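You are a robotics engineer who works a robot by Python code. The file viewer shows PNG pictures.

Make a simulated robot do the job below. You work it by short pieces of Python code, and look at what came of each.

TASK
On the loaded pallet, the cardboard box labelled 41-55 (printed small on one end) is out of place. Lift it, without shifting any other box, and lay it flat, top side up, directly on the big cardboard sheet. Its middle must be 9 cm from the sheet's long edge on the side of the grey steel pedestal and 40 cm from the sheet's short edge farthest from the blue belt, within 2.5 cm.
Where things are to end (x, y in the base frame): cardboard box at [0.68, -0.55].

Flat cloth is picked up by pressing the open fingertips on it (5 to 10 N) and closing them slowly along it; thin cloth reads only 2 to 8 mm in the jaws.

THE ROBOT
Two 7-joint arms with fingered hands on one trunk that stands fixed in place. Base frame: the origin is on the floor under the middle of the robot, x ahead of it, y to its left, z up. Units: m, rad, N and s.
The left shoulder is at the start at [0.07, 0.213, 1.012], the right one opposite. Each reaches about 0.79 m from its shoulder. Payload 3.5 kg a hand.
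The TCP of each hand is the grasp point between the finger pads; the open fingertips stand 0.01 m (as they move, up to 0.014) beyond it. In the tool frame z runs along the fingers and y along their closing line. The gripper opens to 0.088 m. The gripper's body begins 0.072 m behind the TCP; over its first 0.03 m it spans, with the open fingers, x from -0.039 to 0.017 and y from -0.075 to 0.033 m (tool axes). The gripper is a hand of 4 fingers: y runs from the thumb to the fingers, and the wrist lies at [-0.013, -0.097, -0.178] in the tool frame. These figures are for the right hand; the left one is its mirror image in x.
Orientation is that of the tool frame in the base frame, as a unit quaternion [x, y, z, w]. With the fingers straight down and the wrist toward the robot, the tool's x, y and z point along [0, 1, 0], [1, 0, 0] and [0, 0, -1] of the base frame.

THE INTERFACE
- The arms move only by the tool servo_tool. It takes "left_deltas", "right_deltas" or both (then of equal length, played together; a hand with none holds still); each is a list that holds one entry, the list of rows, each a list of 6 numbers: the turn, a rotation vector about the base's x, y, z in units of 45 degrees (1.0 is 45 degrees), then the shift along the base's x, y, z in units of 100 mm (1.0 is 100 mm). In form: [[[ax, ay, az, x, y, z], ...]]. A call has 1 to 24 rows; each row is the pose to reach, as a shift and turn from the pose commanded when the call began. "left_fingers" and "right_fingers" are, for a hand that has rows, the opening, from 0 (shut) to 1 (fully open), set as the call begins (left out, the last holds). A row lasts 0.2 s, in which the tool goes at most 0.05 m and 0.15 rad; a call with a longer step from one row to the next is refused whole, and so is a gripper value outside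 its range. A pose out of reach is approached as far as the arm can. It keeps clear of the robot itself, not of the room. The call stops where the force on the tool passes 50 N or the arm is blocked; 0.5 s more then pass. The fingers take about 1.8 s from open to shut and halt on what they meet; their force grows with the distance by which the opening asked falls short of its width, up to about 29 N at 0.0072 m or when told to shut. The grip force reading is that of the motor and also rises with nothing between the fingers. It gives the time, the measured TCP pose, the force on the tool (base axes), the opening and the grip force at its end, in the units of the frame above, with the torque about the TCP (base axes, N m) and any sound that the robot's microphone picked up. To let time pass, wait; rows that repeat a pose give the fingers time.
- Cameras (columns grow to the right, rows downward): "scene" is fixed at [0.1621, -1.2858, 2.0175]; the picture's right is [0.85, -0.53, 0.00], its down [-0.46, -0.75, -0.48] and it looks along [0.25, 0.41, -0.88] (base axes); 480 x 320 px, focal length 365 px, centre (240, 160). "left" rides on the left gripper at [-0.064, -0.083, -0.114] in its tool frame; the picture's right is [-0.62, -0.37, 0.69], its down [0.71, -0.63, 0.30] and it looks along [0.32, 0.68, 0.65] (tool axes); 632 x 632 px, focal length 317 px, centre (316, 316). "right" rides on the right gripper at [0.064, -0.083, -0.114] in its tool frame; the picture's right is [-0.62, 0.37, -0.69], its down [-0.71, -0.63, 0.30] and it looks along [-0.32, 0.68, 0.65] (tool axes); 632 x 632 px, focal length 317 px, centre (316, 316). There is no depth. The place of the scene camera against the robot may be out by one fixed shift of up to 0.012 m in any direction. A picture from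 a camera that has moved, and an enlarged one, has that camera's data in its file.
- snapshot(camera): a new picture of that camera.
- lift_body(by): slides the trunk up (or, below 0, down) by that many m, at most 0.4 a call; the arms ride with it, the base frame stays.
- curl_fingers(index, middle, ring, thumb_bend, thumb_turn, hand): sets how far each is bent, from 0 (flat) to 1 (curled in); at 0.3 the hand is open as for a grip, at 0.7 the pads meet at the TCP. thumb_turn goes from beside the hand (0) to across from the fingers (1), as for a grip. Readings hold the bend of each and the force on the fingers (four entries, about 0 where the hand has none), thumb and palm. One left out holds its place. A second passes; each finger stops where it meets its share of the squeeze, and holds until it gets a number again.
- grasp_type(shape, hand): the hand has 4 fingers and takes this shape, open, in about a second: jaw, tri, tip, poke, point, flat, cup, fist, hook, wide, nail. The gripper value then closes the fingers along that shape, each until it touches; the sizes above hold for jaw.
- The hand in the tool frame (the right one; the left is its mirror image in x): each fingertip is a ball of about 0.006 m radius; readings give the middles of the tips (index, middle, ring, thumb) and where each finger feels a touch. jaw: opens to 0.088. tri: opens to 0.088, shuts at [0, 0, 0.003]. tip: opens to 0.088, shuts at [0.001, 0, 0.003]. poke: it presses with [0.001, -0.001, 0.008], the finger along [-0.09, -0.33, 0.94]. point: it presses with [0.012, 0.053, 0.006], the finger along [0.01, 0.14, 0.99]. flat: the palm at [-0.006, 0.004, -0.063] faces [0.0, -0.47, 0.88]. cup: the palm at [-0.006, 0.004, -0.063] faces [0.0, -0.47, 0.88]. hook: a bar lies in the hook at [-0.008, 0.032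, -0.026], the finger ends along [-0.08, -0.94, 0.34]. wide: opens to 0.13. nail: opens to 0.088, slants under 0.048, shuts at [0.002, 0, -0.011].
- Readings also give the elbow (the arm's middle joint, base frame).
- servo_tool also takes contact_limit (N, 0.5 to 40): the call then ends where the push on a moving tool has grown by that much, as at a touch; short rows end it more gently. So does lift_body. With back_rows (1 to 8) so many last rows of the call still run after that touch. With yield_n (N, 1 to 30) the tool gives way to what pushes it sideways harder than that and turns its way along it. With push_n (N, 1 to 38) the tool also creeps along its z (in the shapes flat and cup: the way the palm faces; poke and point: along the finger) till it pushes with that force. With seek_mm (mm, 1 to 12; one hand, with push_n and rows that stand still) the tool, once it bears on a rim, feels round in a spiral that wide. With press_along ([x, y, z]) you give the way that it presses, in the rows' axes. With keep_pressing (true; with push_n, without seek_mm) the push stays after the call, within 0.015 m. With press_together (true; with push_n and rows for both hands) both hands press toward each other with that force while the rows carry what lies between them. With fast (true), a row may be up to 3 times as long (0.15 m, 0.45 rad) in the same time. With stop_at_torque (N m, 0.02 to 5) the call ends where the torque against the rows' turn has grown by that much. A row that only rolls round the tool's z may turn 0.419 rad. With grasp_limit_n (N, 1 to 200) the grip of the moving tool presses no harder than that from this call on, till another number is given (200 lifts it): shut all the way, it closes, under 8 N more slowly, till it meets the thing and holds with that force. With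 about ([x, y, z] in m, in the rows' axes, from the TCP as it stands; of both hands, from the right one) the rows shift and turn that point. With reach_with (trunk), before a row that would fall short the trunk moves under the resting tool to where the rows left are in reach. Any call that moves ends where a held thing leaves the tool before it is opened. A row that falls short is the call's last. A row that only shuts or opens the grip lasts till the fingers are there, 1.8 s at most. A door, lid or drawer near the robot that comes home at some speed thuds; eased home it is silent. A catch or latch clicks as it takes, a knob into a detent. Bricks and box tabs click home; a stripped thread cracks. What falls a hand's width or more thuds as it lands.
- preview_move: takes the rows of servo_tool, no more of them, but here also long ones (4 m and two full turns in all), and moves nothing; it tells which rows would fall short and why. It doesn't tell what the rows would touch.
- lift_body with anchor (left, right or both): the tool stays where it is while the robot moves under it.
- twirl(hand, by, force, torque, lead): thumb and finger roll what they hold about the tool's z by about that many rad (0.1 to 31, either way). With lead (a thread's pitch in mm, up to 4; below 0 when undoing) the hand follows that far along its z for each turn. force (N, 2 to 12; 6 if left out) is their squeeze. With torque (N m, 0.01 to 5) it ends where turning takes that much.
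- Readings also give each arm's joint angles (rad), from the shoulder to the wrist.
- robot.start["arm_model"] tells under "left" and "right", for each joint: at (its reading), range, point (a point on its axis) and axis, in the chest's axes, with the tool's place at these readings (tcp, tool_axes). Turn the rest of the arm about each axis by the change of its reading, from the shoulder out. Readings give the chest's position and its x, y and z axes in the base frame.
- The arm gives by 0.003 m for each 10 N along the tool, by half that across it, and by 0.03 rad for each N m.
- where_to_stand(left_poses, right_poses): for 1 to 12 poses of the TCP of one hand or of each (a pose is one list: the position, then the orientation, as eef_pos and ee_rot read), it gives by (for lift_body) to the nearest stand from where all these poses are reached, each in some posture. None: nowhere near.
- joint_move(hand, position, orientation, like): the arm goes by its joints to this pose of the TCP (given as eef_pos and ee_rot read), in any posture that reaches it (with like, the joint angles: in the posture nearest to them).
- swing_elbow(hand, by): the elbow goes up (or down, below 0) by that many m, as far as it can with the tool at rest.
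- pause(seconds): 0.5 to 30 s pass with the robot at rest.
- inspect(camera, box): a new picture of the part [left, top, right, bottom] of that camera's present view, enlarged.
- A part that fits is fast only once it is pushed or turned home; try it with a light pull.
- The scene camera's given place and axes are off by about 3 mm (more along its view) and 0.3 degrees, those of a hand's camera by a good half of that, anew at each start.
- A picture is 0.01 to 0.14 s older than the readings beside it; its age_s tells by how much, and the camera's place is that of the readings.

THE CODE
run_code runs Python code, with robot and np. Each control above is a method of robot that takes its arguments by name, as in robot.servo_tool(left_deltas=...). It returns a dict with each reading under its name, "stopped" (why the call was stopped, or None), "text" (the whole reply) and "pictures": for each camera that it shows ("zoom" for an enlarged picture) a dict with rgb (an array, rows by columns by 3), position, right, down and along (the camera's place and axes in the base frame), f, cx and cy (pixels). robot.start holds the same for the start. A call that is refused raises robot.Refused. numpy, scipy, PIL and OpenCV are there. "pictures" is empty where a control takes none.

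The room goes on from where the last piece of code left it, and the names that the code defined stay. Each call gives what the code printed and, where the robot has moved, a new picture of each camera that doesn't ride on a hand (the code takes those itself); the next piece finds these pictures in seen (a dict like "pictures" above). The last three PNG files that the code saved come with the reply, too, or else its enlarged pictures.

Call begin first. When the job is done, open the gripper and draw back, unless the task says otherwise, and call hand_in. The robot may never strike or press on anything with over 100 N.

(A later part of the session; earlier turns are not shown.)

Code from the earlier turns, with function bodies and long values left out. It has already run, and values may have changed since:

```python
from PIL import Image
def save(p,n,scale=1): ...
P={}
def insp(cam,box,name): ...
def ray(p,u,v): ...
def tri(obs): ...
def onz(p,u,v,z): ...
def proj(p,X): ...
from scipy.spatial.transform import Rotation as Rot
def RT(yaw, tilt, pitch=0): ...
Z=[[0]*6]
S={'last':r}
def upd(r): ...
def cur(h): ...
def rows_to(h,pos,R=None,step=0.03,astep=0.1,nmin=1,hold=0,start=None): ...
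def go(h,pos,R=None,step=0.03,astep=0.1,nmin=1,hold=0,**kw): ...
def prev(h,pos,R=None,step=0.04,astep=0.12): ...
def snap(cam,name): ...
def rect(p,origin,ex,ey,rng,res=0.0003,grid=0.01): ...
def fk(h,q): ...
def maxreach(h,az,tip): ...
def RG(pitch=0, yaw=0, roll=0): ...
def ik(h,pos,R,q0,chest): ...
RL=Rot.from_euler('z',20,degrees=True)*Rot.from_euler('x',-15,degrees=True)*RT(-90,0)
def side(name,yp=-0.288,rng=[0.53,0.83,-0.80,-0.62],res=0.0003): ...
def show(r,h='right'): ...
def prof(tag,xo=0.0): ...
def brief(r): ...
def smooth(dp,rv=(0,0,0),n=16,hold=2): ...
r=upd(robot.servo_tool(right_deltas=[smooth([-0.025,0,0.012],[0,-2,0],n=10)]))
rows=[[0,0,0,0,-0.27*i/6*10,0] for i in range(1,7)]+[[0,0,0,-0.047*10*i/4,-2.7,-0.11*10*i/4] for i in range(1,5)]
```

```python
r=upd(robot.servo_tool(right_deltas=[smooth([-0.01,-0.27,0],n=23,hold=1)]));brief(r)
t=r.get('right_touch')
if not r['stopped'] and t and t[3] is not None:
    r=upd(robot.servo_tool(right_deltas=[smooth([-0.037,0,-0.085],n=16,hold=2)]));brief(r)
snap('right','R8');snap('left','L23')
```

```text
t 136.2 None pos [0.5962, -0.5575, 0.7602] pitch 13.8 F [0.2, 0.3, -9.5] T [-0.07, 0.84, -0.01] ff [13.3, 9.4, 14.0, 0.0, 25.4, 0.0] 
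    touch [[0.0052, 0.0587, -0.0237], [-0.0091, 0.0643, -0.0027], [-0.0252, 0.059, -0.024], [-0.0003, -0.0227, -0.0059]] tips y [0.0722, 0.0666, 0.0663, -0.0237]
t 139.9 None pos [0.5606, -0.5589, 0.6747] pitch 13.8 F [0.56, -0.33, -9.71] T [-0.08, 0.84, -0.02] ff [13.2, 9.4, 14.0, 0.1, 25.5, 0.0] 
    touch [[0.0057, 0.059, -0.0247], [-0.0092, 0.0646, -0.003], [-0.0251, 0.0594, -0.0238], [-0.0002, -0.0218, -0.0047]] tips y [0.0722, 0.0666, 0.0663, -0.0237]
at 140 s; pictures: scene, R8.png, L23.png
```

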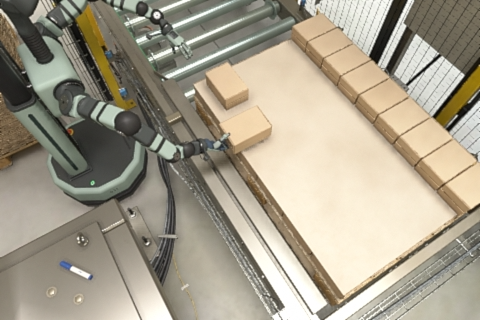

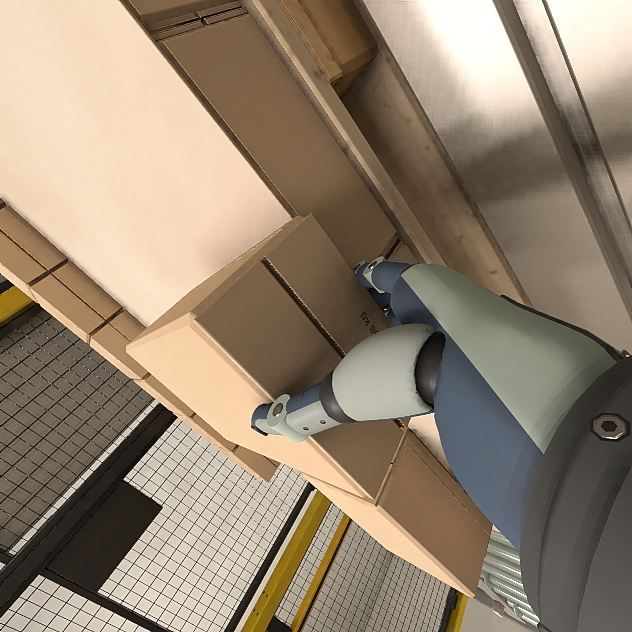

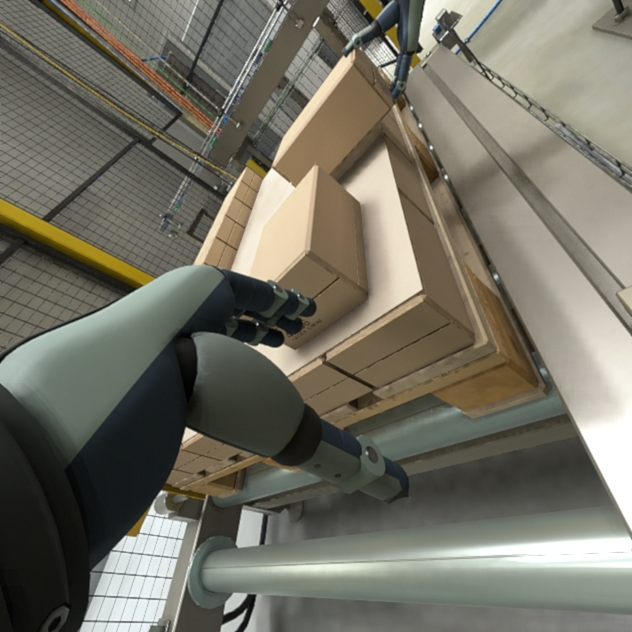

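```python
print(onz('R8',133,5,0.588),onz('R8',293,218,0.588))
pr,Rr=cur('right');tips=[pr+Rr.apply(t) for t in S['last']['right_fingertips']];print(np.round(tips,4))
edge=onz('R8',293,218,0.588)[0]
if max(t[0] for t in tips[:3])+0.006<edge-0.007:
    r=upd(robot.servo_tool(right_deltas=[smooth([0,0,-0.012],[0,1.2,0],n=8,hold=2)]));brief(r)
    r=upd(robot.servo_tool(right_deltas=[[[0,0,0,0,0,-0.01*i] for i in range(1,19)]],contact_limit=3));brief(r)
    r=upd(robot.pause(seconds=0.5));brief(r)
side('L24',yp=-0.55,rng=[0.50,0.80,-0.72,-0.54],res=0.0003)
```

```text
[ 0.589  -0.7405  0.588 ] [ 0.5938 -0.6098  0.588 ]
[[ 0.5658 -0.5633  0.6016]
 [ 0.5727 -0.5496  0.6091]
 [ 0.569  -0.535   0.6085]
 [ 0.5599 -0.5592  0.6989]]
t 142.3 None pos [0.5606, -0.5582, 0.6612] pitch 12.9 F [-0.09, -0.1, -9.77] T [-0.09, 0.84, -0.02] ff [13.2, 9.5, 13.9, 0.0, 25.3, 0.1] 
    touch [[0.0058, 0.0587, -0.0246], [-0.0102, 0.0634, -0.0031], [-0.0255, 0.0587, -0.0238], [0.0005, -0.0226, -0.0047]] tips y [0.0722, 0.0666, 0.0663, -0.0237]
t 145.7 stopped in row 14 (right hand): the force on the tool changed by as much as was asked; the commanded pose now lies on the row's line, as far along as the tool got pos [0.5607, -0.5588, 0.6509] pitch 12.9 F [0.1, 0.1, -6.6] T [-0.21, 0.75, -0.02] ff [11.5, 9.2, 14.6, 0.0, 27.2, 0.0] 
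    touch [[0.0062, 0.0579, -0.0238], [-0.0095, 0.0641, -0.0031], [-0.0242, 0.0584, -0.0236], [-0.0005, -0.0217, -0.0056]] tips y [0.072, 0.0666, 0.0662, -0.0229]
t 146.2 None pos [0.5605, -0.5585, 0.6508] pitch 12.9 F [0.12, 0.15, -6.41] T [-0.18, 0.68, -0.05] ff [11.2, 9.0, 14.2, 0.0, 27.4, 0.0] 
    touch [[0.006, 0.0593, -0.023], [-0.0089, 0.0635, -0.0027], [-0.0238, 0.0592, -0.0239], [0.0001, -0.0235, -0.0065]] tips y [0.072, 0.0666, 0.0669, -0.0229]
at 146 s; pictures: scene, L24.png
```

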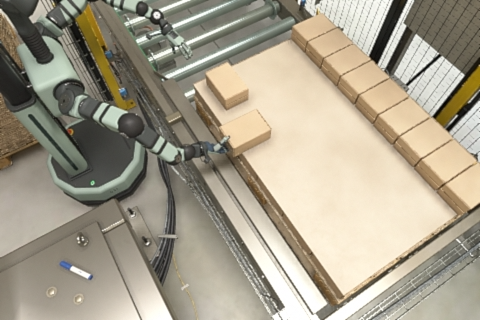

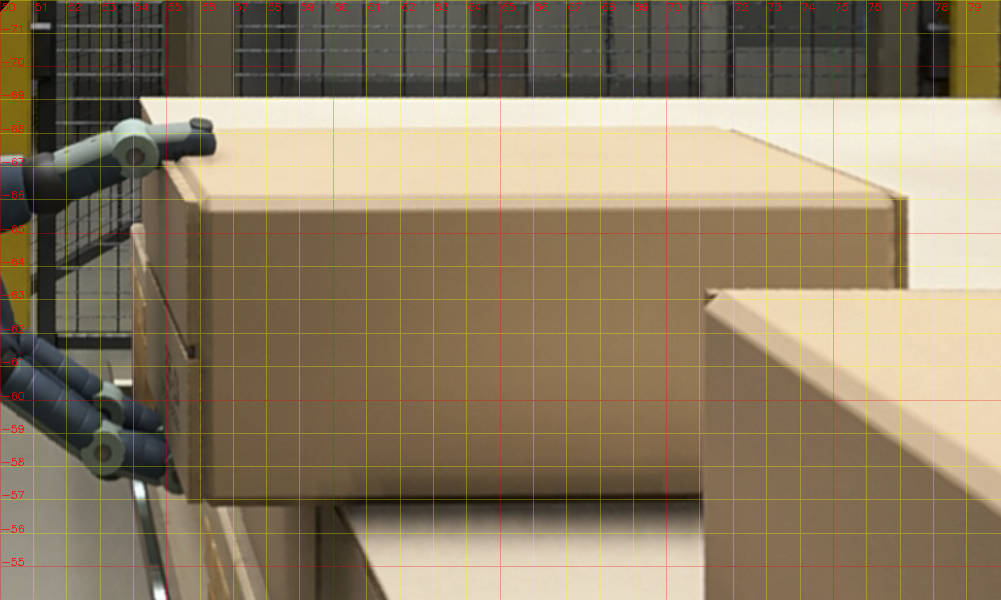

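```python
r=upd(robot.servo_tool(right_deltas=[smooth([0,0,-0.003],[0,0.8,0],n=5,hold=3)]));brief(r)
```

```text
t 147.8 None pos [0.5598, -0.5588, 0.6492] pitch 12.6 F [0.22, -1.63, -0.76] T [-0.19, 0.52, -0.02] ff [10.2, 7.7, 12.1, 0.0, 29.2, 0.1] 
    touch [[0.0069, 0.0594, -0.0242], [-0.0086, 0.0636, -0.0031], [-0.0244, 0.059, -0.0227], [0.0, -0.0223, -0.0059]] tips y [0.0715, 0.0679, 0.0659, -0.0244]
at 148 s; pictures: scene
```

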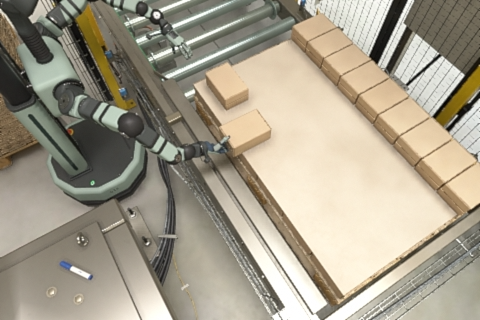

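```python
for k in range(4):
    r=upd(robot.servo_tool(right_deltas=[smooth([0,0,-0.0003],[0,0.8,0],n=3,hold=3)],about=[0.034,0,-0.061]));brief(r)
    if r['right_ft_torque'][1]<0.2: break
```

```text
t 149.1 None pos [0.5602, -0.5587, 0.6491] pitch 11.9 F [-0.19, -1.44, -0.32] T [-0.18, 0.45, -0.02] ff [9.9, 7.7, 11.9, 0.1, 29.0, 0.0] 
    touch [[0.0076, 0.0585, -0.0235], [-0.0087, 0.0632, -0.0021], [-0.0238, 0.0592, -0.0235], [-0.0011, -0.0231, -0.0056]] tips y [0.0715, 0.0664, 0.0657, -0.0244]
t 150.4 None pos [0.5614, -0.5563, 0.6489] pitch 11.3 F [-1.37, -1.69, -2.61] T [-0.2, 0.09, -0.07] ff [10.2, 8.0, 12.2, 0.1, 27.3, 0.0] 
    touch [[0.0071, 0.058, -0.0238], [-0.0084, 0.0628, -0.002], [-0.0247, 0.0588, -0.0214], [-0.001, -0.0224, -0.0056]] tips y [0.0715, 0.0664, 0.0657, -0.0244]
at 150 s; pictures: scene
```

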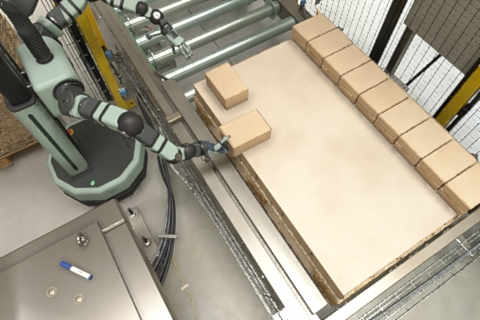

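```python
rows=[[0,0,0,0,0,-0.01],[0,0,0,0,0,-0.03],[0,0,0,0,0,-0.06],[0,0,0,0,0,-0.09],[0,0,0,0,0,-0.11]]
r=upd(robot.servo_tool(right_deltas=[rows+[rows[-1]]*4],right_fingers=0.95));show(r)
side('L25',yp=-0.55,rng=[0.50,0.80,-0.72,-0.54],res=0.0003)
```

```text
t 152.9 stop None pos [0.5624, -0.557, 0.6383] q [-0.453, 0.455, -0.542, 0.542] F [0.2, -1.0, 0.4] [-0.03, 0.16, 0.0] T [0.0, 0.0, -0.03] open 0.1248 grip 0.0
   bend [0.16, 0.17, 0.15, 0.0, 1.0] ff [0.1, 0.0, 0.0, 0.0, 0.0, 0.1] tips [[0.0049, 0.0683, -0.0105], [-0.0092, 0.0678, -0.0094], [-0.0228, 0.0684, -0.0123], [0.0002, -0.0677, -0.0101]] 
   touch None elbow [0.2155, -0.4632, 0.9254] q [2.159, 0.984, -0.332, 1.422, -0.75, 0.169, 2.201]
at 153 s; pictures: scene, L25.png
```

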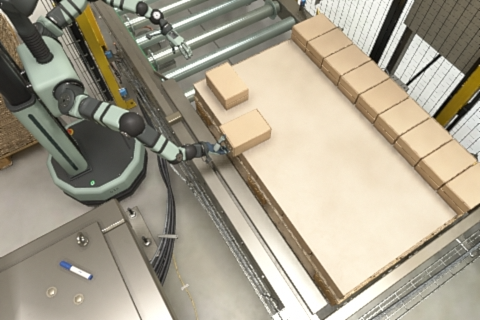

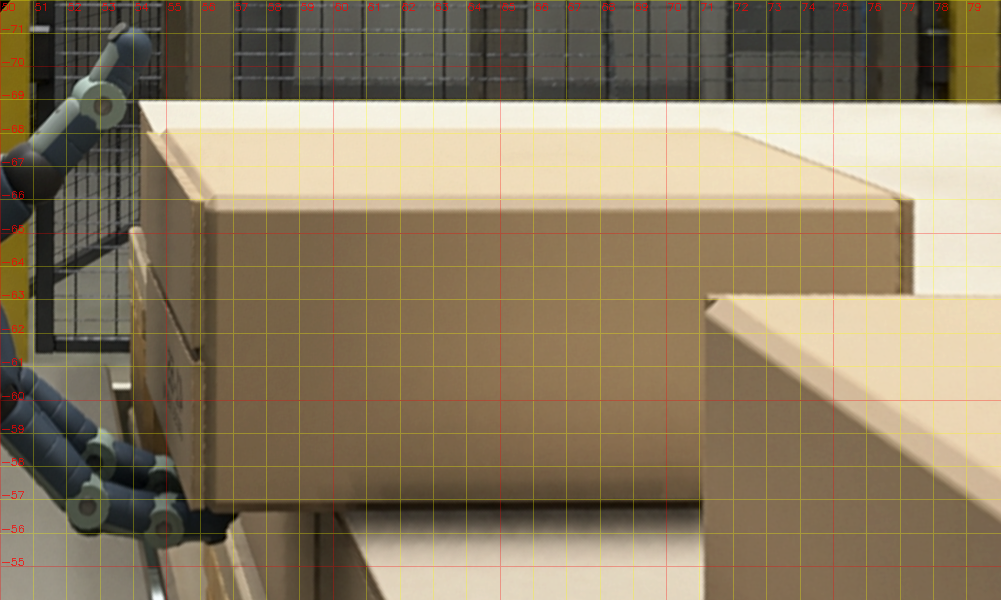

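```python
r=upd(robot.servo_tool(right_deltas=[smooth([-0.06,0,0],n=8,hold=1)]));show(r)
go('right',[0.50,-0.555,0.665],RG(0),step=0.01,astep=0.04,hold=2)
upd(robot.grasp_type(shape='jaw',hand='right'))
r=upd(robot.servo_tool(right_deltas=[Z*3],right_fingers=0.05));show(r)
snap('right','R9')
insp('scene',[200,90,290,170],'S2')
```

```text
t 155.0 stop None pos [0.5013, -0.5576, 0.6368] q [-0.453, 0.454, -0.542, 0.543] F [0.5, -0.7, -0.2] None T [0.0, -0.03, 0.01] open 0.1248 grip 0.1
   bend [0.16, 0.17, 0.15, 0.0, 1.0] ff [0.0, 0.0, 0.0, 0.0, 0.0, 0.0] tips [[0.0049, 0.0683, -0.0105], [-0.0092, 0.0678, -0.0094], [-0.0228, 0.0684, -0.0123], [0.0002, -0.0677, -0.0101]] 
   touch None elbow [0.186, -0.4735, 0.94] q [2.339, 1.033, -0.585, 1.604, -0.881, 0.192, 2.058]
t 156.5 stop None pos [0.5015, -0.5542, 0.6661] q [0.5, -0.5, 0.5, -0.5] F [-0.1, 0.4, 0.9] [-0.03, 0.34, -0.19] T [0.02, -0.02, 0.03] open 0.1248 grip 0.1
   bend [0.16, 0.17, 0.15, 0.0, 1.0] ff [0.0, 0.0, 0.0, 0.1, 0.0, 0.1] tips [[0.0049, 0.0683, -0.0105], [-0.0092, 0.0678, -0.0094], [-0.0228, 0.0684, -0.0123], [0.0002, -0.0677, -0.0101]] 
   touch None elbow [0.1997, -0.4417, 1.0006] q [2.494, 0.819, -0.744, 1.693, -0.749, 0.094, 2.238]
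t 159.7 stop None pos [0.5017, -0.5541, 0.6661] q [0.5, -0.5, 0.501, -0.5] F [-0.1, -0.3, -0.2] [0.11, 0.02, 0.1] T [0.01, 0.01, 0.0] open 0.0045 grip 0.0
   bend [0.7, 0.69, 0.68, 0.68, 1.0] ff [0.1, 0.0, 0.1, 0.0, 0.0, 0.1] tips [[0.0049, 0.007, 0.0035], [-0.0091, 0.0074, 0.0029], [-0.0233, 0.0079, 0.0007], [0.0006, -0.0068, 0.0014]] 
   touch None elbow [0.2018, -0.4412, 0.9976] q [2.494, 0.82, -0.742, 1.693, -0.75, 0.094, 2.238]
S2 4.00 times; it has an f, cx and cy of its own (320, 480, 3) 1460.7 220.0 280.0
at 160 s; pictures: scene, R9.png, S2.png
```

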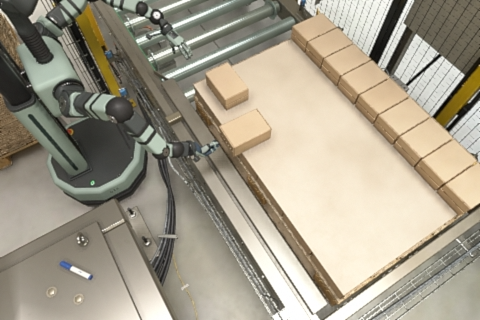

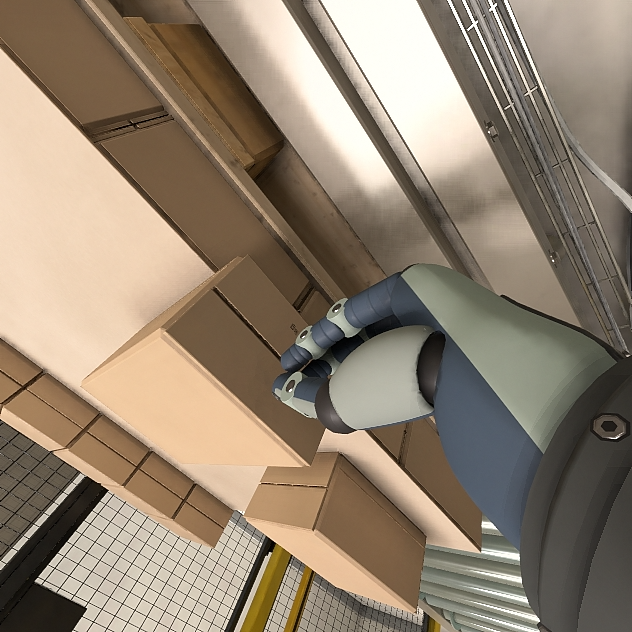

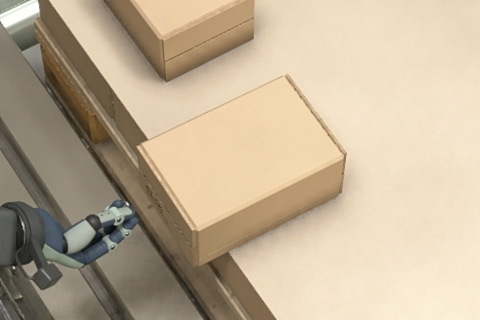

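```python
zt=0.673
print('R9 top',[onz('R9',*uv,zt) for uv in [(310,466),(162,331),(82,383)]],'bottom',onz('R9',247,255,0.588))
print('R9 sheet edge',onz('R9',0,47,0.588),onz('R9',215,271,0.588),onz('R9',478,551,0.588))
c=[onz('S2',*uv,zt) for uv in [(138,145),(197,232),(347,153),(288,74)]];print('S2',c,np.mean(c,0))
print('S1 before',[onz('S1',*uv,0.757) for uv in [(105,106),(169,189),(335,108),(270,30)]])
print('sheet S2',onz('S2',35,20,0.588),onz('S2',275,319,0.588))
print('lower box before/after',onz('S1',221,301,0.588),onz('S2',167,81,0.588),onz('S1',323,253,0.588),onz('S2',255,38,0.588))
```

```text
R9 top [array([ 0.5511, -0.4882,  0.673 ]), array([ 0.5491, -0.611 ,  0.673 ]), array([ 0.7263, -0.6157,  0.673 ])] bottom [ 0.553  -0.6088  0.588 ]
R9 sheet edge [ 0.5929 -0.7919  0.588 ] [ 0.5917 -0.6142  0.588 ] [ 0.5967 -0.1532  0.588 ]
S2 [array([ 0.5587, -0.4736,  0.673 ]), array([ 0.5562, -0.6028,  0.673 ]), array([ 0.7487, -0.6037,  0.673 ]), array([ 0.752 , -0.4798,  0.673 ])] [ 0.6539   -0.539975  0.673   ]
S1 before [array([ 0.6197, -0.2054,  0.757 ]), array([ 0.6213, -0.3305,  0.757 ]), array([ 0.8129, -0.3281,  0.757 ]), array([ 0.8129, -0.2044,  0.757 ])]
sheet S2 [ 0.5688 -0.1959  0.588 ] [ 0.5964 -0.6992  0.588 ]
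lower box before/after [ 0.6544 -0.3617  0.588 ] [ 0.6599 -0.361   0.588 ] [ 0.7793 -0.365   0.588 ] [ 0.7845 -0.3621  0.588 ]
at 160 s; pictures: none, as the robot has not moved
```

```python
p=insp('scene',[185,45,275,115],'S3')
a=np.asarray(P['S1']['rgb']);b=np.asarray(p['rgb'])
def crop(im): return np.asarray(Image.fromarray(im[180:320,170:350].astype(np.uint8)).resize((720,560),Image.BICUBIC))
Image.fromarray(np.hstack([crop(a),crop(b)])).save('a.png')
insp('left',[240,150,450,360],'L26')
```

```text
S3 4.57 times; it has an f, cx and cy of its own (320, 480, 3) 1669.4 285.7 525.7
L26 3.01 times; it has an f, cx and cy of its own (632, 632, 3) 953.1 228.7 499.6
at 160 s; pictures: S3.png, a.png, L26.png
```

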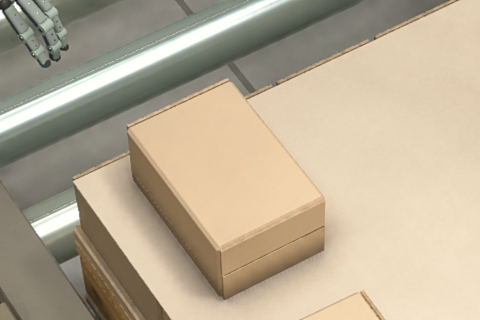

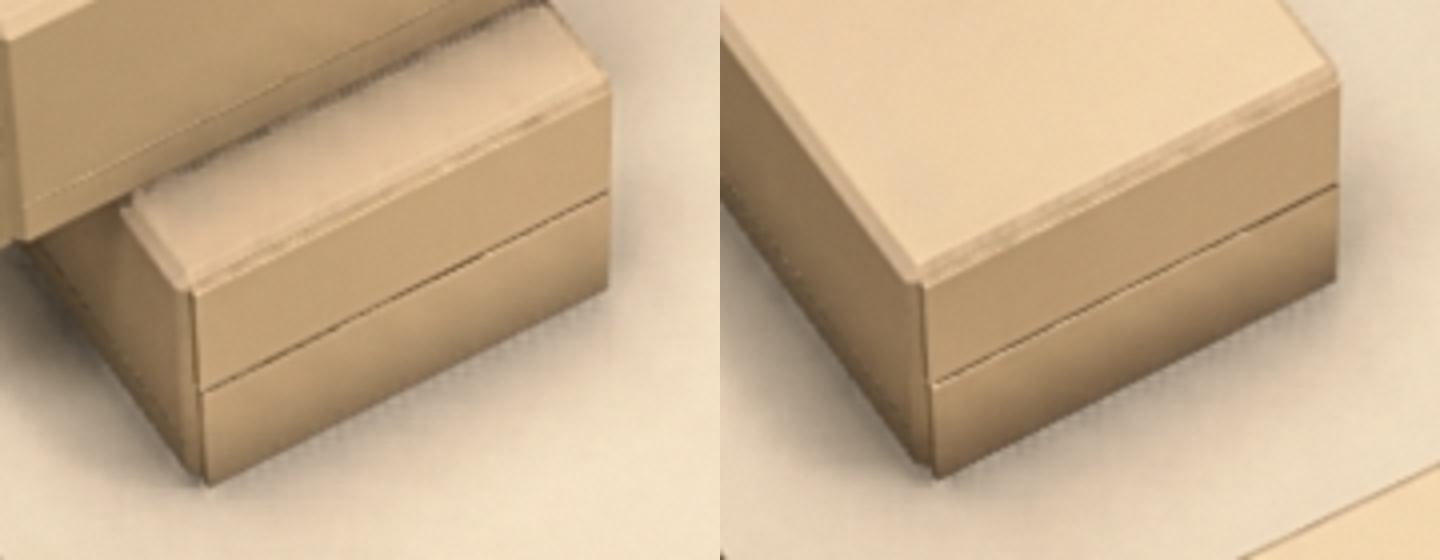

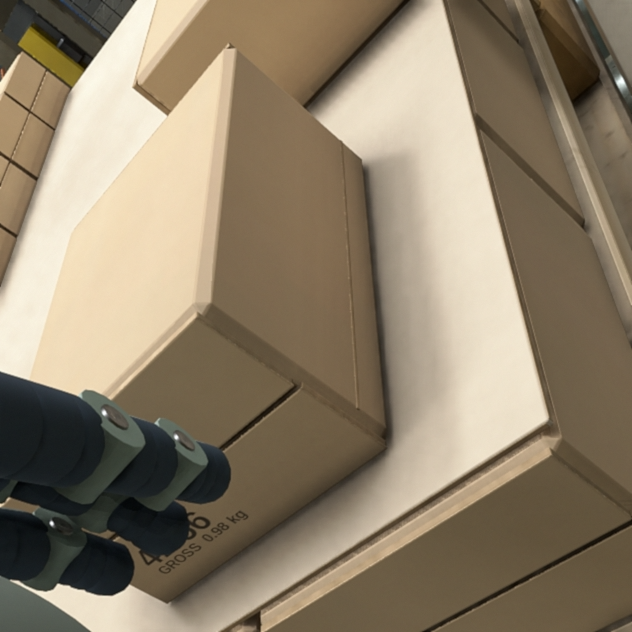

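```python
go('right',[0.53,-0.552,0.628],RG(0),step=0.01,hold=2)
r=go('right',[0.548,-0.552,0.628],RG(0),step=0.002,hold=0,contact_limit=2)
r=go('right',[0.575,-0.552,0.628],RG(0),step=0.002,hold=2,contact_limit=15)
snap('right','R10')
```

```text
t 161.3 stop None pos [0.5278, -0.5536, 0.6274] q [0.5, -0.499, 0.501, -0.5] F [0.1, -0.7, 0.6] [0.16, -0.31, -0.29] T [0.03, -0.02, 0.01] open 0.005 grip 0.0
   bend [0.7, 0.68, 0.68, 0.68, 1.0] ff [0.1, 0.0, 0.0, 0.1, 0.0, 0.0] tips [[0.0049, 0.007, 0.0035], [-0.0086, 0.0079, 0.0031], [-0.0233, 0.0079, 0.0007], [0.0002, -0.0089, 0.002]] 
   touch None elbow [0.2221, -0.4506, 0.9605] q [2.29, 0.874, -0.545, 1.557, -0.703, 0.126, 2.264]
t 163.4 stop stopped in row 8 (right hand): the force on the tool changed by as much as was asked; the commanded pose now lies on the row's line, as far along as the tool got pos [0.5394, -0.5529, 0.6273] q [0.5, -0.499, 0.501, -0.5] F [0.2, 0.3, -0.1] None T [-0.01, 0.0, 0.01] open 0.0054 grip 0.2
   bend [0.7, 0.68, 0.68, 0.67, 1.0] ff [0.0, 0.0, 0.0, 0.0, 0.3, 0.0] tips [[0.0049, 0.007, 0.0035], [-0.0086, 0.0079, 0.0031], [-0.0233, 0.0079, 0.0007], [0.0002, -0.0089, 0.002]] 
   touch [None, None, None, [0.0022, -0.0126, 0.0101]] elbow [0.2255, -0.4487, 0.9569] q [2.264, 0.867, -0.499, 1.527, -0.677, 0.12, 2.286]
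t 167.7 stop None pos [0.5732, -0.5524, 0.6281] q [0.499, -0.501, 0.502, -0.499] F [-4.8, 0.0, -0.7] [-4.64, 0.02, 0.14] T [-0.01, -0.03, -0.05] open 0.0061 grip 0.1
   bend [0.7, 0.68, 0.68, 0.67, 1.0] ff [1.0, 0.9, 0.0, 0.1, 3.1, 0.0] tips [[0.0049, 0.007, 0.0035], [-0.0086, 0.0079, 0.0031], [-0.0233, 0.0079, 0.0007], [0.0002, -0.0089, 0.002]] 
   touch [[0.0079, 0.0085, 0.0101], [-0.0047, 0.0062, 0.0096], None, [0.0033, -0.0113, 0.01]] elbow [0.2407, -0.4412, 0.9448] q [2.176, 0.846, -0.382, 1.412, -0.611, 0.084, 2.363]
at 168 s; pictures: scene, R10.png
```

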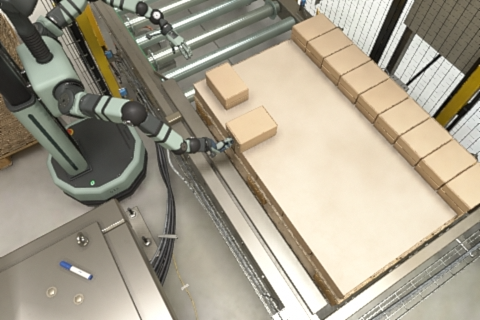

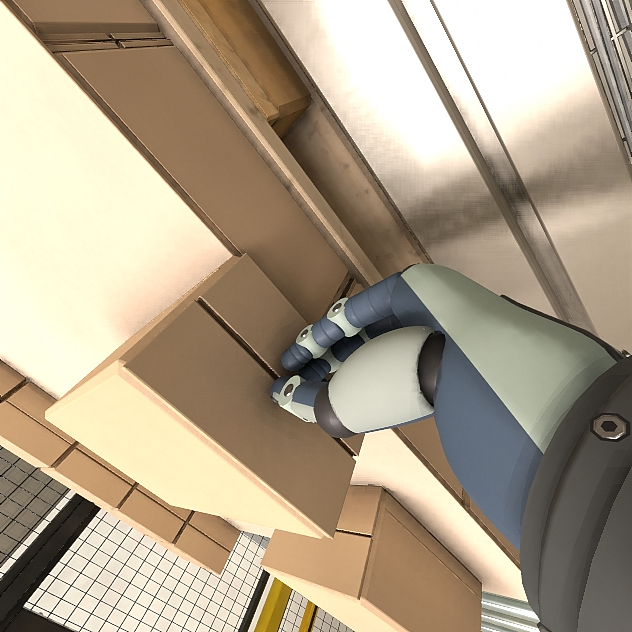

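```python
print([onz('R10',*uv,zt) for uv in [(333,539),(122,362)]],onz('R10',246,254,0.588),onz('R10',230,256,0.588),onz('R10',5,0,0.588))
r=go('right',[0.5815,-0.551,0.628],RG(0),step=0.002,hold=2,contact_limit=15)
go('right',[0.54,-0.552,0.632],RG(0),step=0.01,hold=1)
go('right',[0.51,-0.53,0.73],RG(0),step=0.02,hold=1)
upd(robot.servo_tool(right_deltas=[Z*3],right_fingers=1.0))
snap('right','R11');insp('scene',[185,60,305,160],'S4')
```

```text
[array([ 0.5854, -0.4855,  0.673 ]), array([ 0.5793, -0.6112,  0.673 ])] [ 0.5867 -0.6082  0.588 ] [ 0.5974 -0.6128  0.588 ] [ 0.5928 -0.7469  0.588 ]
t 169.6 stop None pos [0.5821, -0.5509, 0.6268] q [-0.5, 0.501, -0.499, 0.5] F [-3.9, -0.1, 0.5] [-4.23, -0.35, 0.09] T [0.01, 0.07, -0.03] open 0.0065 grip 0.1
   bend [0.68, 0.68, 0.68, 0.66, 1.0] ff [4.0, 0.0, 0.0, 0.1, 0.1, 0.0] tips [[0.0044, 0.0082, 0.0031], [-0.0092, 0.0092, 0.0028], [-0.0233, 0.0079, 0.0007], [-0.0001, -0.0095, 0.0021]] 
   touch [[0.008, 0.0084, 0.0097], None, None, None] elbow [0.2439, -0.4394, 0.9435] q [2.147, 0.841, -0.349, 1.374, -0.6, 0.065, 2.382]
t 171.0 stop None pos [0.5418, -0.5512, 0.633] q [0.502, -0.5, 0.497, -0.501] F [-0.4, 0.0, 0.9] None T [0.02, 0.0, -0.01] open 0.0046 grip 0.0
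   bend [0.69, 0.68, 0.68, 0.69, 1.0] ff [0.0, 0.1, 0.0, 0.0, 0.1, 0.0] tips [[0.0044, 0.0082, 0.0031], [-0.0083, 0.0076, 0.002], [-0.0233, 0.0079, 0.0007], [-0.0002, -0.0086, 0.0031]] 
   touch None elbow [0.2228, -0.4449, 0.963] q [2.29, 0.873, -0.496, 1.529, -0.654, 0.096, 2.281]
t 172.7 stop None pos [0.5097, -0.5287, 0.7308] q [0.499, -0.499, 0.502, -0.5] F [-0.3, -0.2, -0.8] None T [-0.06, -0.01, 0.02] open 0.0046 grip 0.2
   bend [0.68, 0.68, 0.68, 0.69, 1.0] ff [0.0, 0.0, 0.1, 0.1, 0.0, 0.1] tips [[0.0044, 0.0082, 0.0031], [-0.0083, 0.0076, 0.002], [-0.0233, 0.0079, 0.0007], [-0.0002, -0.0086, 0.0031]] 
   touch None elbow [0.1847, -0.4084, 1.051] q [2.677, 0.661, -0.789, 1.826, -0.672, 0.065, 2.314]
S4 3.20 times; it has an f, cx and cy of its own (320, 480, 3) 1168.6 224.0 320.0
at 178 s; pictures: scene, R11.png, S4.png
```

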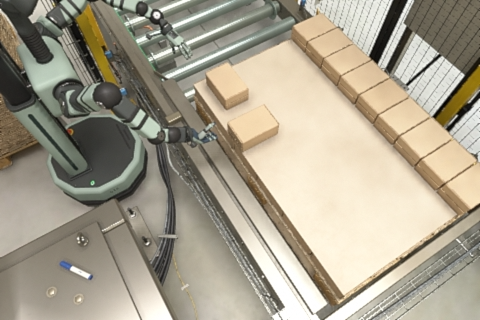

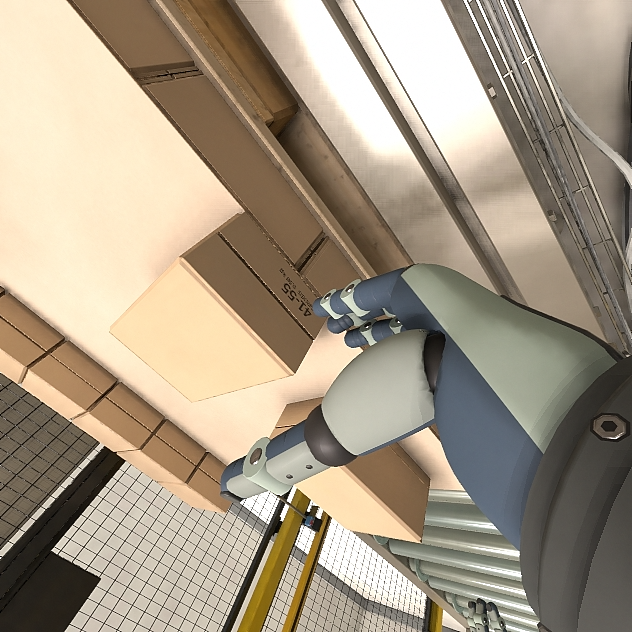

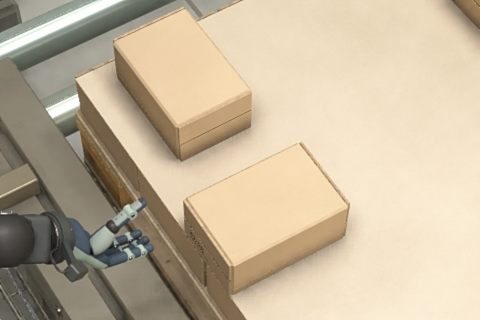

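```python
c=np.array([onz('R11',*uv,zt) for uv in [(294,375),(180,257),(110,331),(193,402)]]);print('R11',c,c.mean(0),'edge',onz('R11',70,0,0.588),onz('R11',242,211,0.588))
c=np.array([onz('S4',*uv,zt) for uv in [(184,201),(231,267),(350,205),(301,143)]]);m=c.mean(0);print('S4',c,m)
k=onz('S4',78,79,0.588);e=onz('S4',246,319,0.588);print('corner',k,'edge',e,'from long edge',m[0]-e[0],'from short edge',k[1]-m[1])
go('right',[0.45,-0.50,0.78],RG(0),step=0.02,hold=1)
go('left',[0.48,0.02,0.78],RL,step=0.02,hold=1)
r=upd(robot.pause(seconds=2))
insp('scene',[170,0,480,310],'S5')
```

```text
R11 [[ 0.5951 -0.4841  0.673 ]
 [ 0.5934 -0.6095  0.673 ]
 [ 0.7816 -0.6093  0.673 ]
 [ 0.7842 -0.4865  0.673 ]] [ 0.688575 -0.54735   0.673   ] edge [ 0.5921 -0.7863  0.588 ] [ 0.5971 -0.6093  0.588 ]
S4 [[ 0.5981 -0.4765  0.673 ]
 [ 0.597  -0.6014  0.673 ]
 [ 0.7899 -0.6031  0.673 ]
 [ 0.7911 -0.4788  0.673 ]] [ 0.694025 -0.53995   0.673   ]
corner [ 0.6025 -0.1401  0.588 ] edge [ 0.5976 -0.6408  0.588 ] from long edge 0.09642499999999998 from short edge 0.39985000000000004
t 179.9 stop None pos [0.4509, -0.501, 0.779] q [-0.501, 0.499, -0.499, 0.501] F [-0.6, 0.0, -0.8] None T [-0.01, 0.0, 0.02] open 0.0827 grip 0.0
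   bend [0.3, 0.3, 0.3, 0.34, 0.97] ff [0.1, 0.0, 0.0, 0.0, 0.1, 0.1] tips [[0.0048, 0.0498, 0.002], [-0.0094, 0.0502, 0.0035], [-0.0232, 0.0496, 0.001], [0.0, -0.0513, 0.0012]] 
   touch None elbow [0.1908, -0.3501, 1.0958] q [2.71, 0.396, -1.11, 2.066, -1.004, 0.07, 2.314]
t 181.1 stop stopped in row 5 (left hand): the arm was blocked; the commanded pose is now the measured one pos [0.5615, -0.0146, 0.7119] q [0.976, 0.173, 0.022, 0.13] F [0.5, 0.0, 0.6] None T [0.01, 0.02, 0.02] open 0.0874 grip 0.1
   bend [0.3, 0.3, 0.3, 0.3, 0.97] ff [0.1, 0.0, 0.1, 0.0, 0.0, 0.1] tips [[-0.0047, 0.0491, 0.0019], [0.009, 0.0504, 0.0029], [0.0223, 0.0499, -0.0001], [-0.0001, -0.0503, 0.0012]] 
   touch None elbow [0.3255, 0.3094, 0.9767] q [2.056, 0.407, 0.867, 1.548, 0.086, -0.363, -1.269]
S5 1.03 times; it has an f, cx and cy of its own (320, 480, 3) 377.0 232.3 165.2
at 183 s; pictures: scene, S5.png
```

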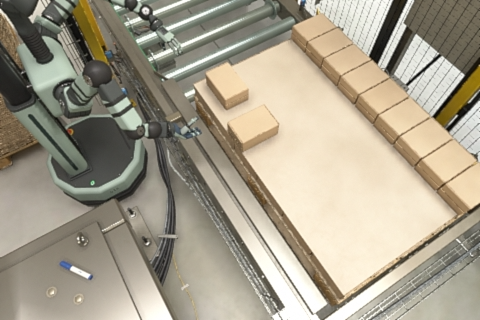

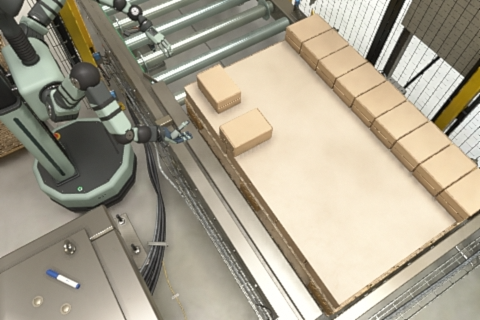

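```python
r=S['last'];show(r,'left');print(r['chest position'],r['chest axes'])
print('post foot',[onz('S0',u/3,v/3,0.0) for u,v in [(335,335),(400,308),(365,322)]])
print('elbow px',proj('S0',r['left_elbow']))
insp('scene',[40,0,190,100],'S6')
snap('right','R12')
```

```text
t 183.1 stop None pos [0.5615, -0.0146, 0.7119] q [0.976, 0.173, 0.022, 0.13] F [0.2, 0.3, -0.1] [0.09, -0.07, 0.16] T [-0.04, 0.01, -0.02] open 0.0874 grip 0.2
   bend [0.3, 0.3, 0.3, 0.3, 0.97] ff [0.0, 0.0, 0.1, 0.0, 0.0, 0.1] tips [[-0.0047, 0.0491, 0.0019], [0.009, 0.0504, 0.0029], [0.0223, 0.0499, -0.0001], [-0.0001, -0.0503, 0.0012]] 
   touch None elbow [0.3263, 0.3112, 0.9757] q [2.056, 0.408, 0.867, 1.55, 0.086, -0.363, -1.269]
[0.0034, -0.0022, 0.8619] [[1.0, 0.0, -0.0037], [0.0001, 1.0, 0.0023], [0.0037, -0.0023, 1.0]]
post foot [array([0.1959, 0.4196, 0.    ]), array([0.3516, 0.4124, 0.    ]), array([0.2678, 0.4177, 0.    ])]
elbow px [ 80.4 -15.8]
S6 3.20 times; it has an f, cx and cy of its own (320, 480, 3) 1168.6 640.0 512.0
at 183 s; pictures: S6.png, R12.png
```

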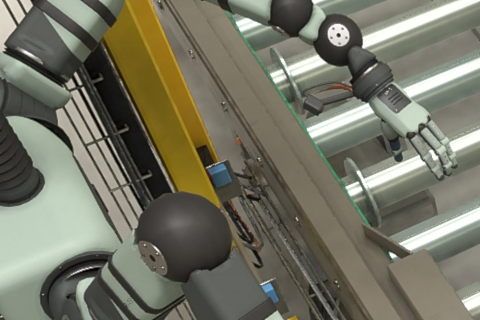

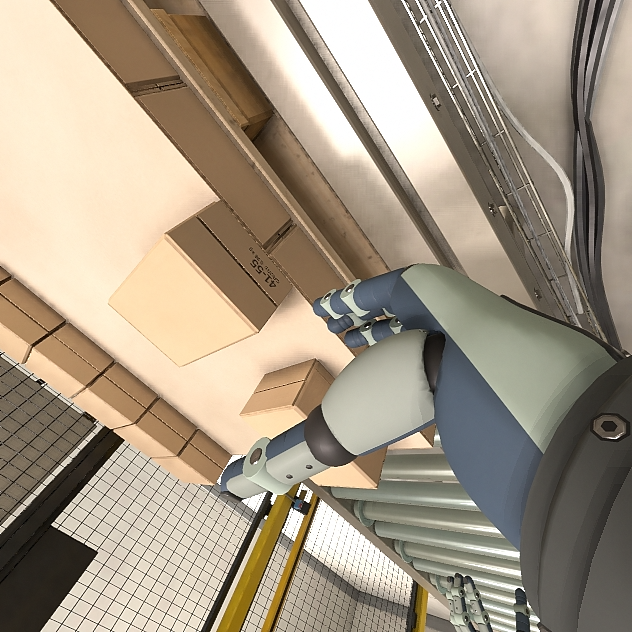

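```python
go('left',[0.595,-0.035,0.69],RL,step=0.008,hold=1)
go('left',[0.57,-0.07,0.76],RL,step=0.01,hold=2)
r=upd(robot.pause(seconds=1));print(r['left_elbow'],r['left_mean force'],r['right_mean force'])
insp('scene',[185,60,305,160],'S7')
```

```text
t 184.6 stop None pos [0.5949, -0.0356, 0.6904] q [0.976, 0.173, 0.021, 0.13] F [-0.3, 0.6, -0.5] None T [0.0, -0.02, 0.02] open 0.0874 grip 0.0
   bend [0.3, 0.3, 0.3, 0.3, 0.97] ff [0.0, 0.1, 0.0, 0.1, 0.0, 0.0] tips [[-0.0047, 0.0491, 0.0019], [0.009, 0.0504, 0.0029], [0.0223, 0.0499, -0.0001], [-0.0001, -0.0503, 0.0012]] 
   touch None elbow [0.346, 0.2751, 0.9502] q [1.946, 0.288, 0.873, 1.33, 0.054, -0.426, -1.272]
t 186.9 stop None pos [0.5693, -0.0707, 0.7595] q [0.977, 0.172, 0.025, 0.127] F [0.2, 0.4, 0.3] [0.23, 0.11, -0.11] T [0.0, 0.02, -0.01] open 0.0874 grip 0.2
   bend [0.3, 0.3, 0.3, 0.3, 0.97] ff [0.0, 0.0, 0.0, 0.0, 0.0, 0.0] tips [[-0.0047, 0.0491, 0.0019], [0.009, 0.0504, 0.0029], [0.0223, 0.0499, -0.0001], [-0.0001, -0.0503, 0.0012]] 
   touch None elbow [0.3305, 0.2615, 0.9963] q [2.108, 0.248, 0.93, 1.412, 0.133, -0.419, -1.143]
[0.3314, 0.2649, 0.9947] [0.09, -0.19, -0.04] [0.05, 0.08, 0.03]
S7 3.20 times; it has an f, cx and cy of its own (320, 480, 3) 1168.6 224.0 320.0
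at 188 s; pictures: scene, S7.png
```

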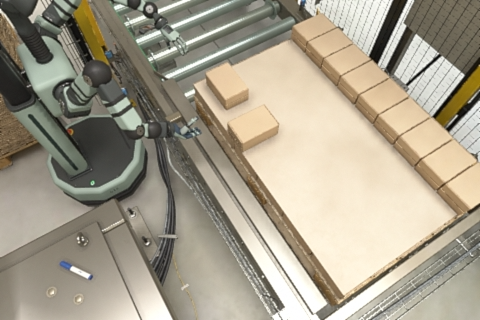

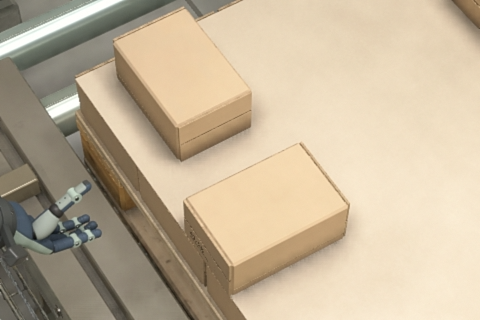

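Request:
hand_in()

```text
Handed in.
```

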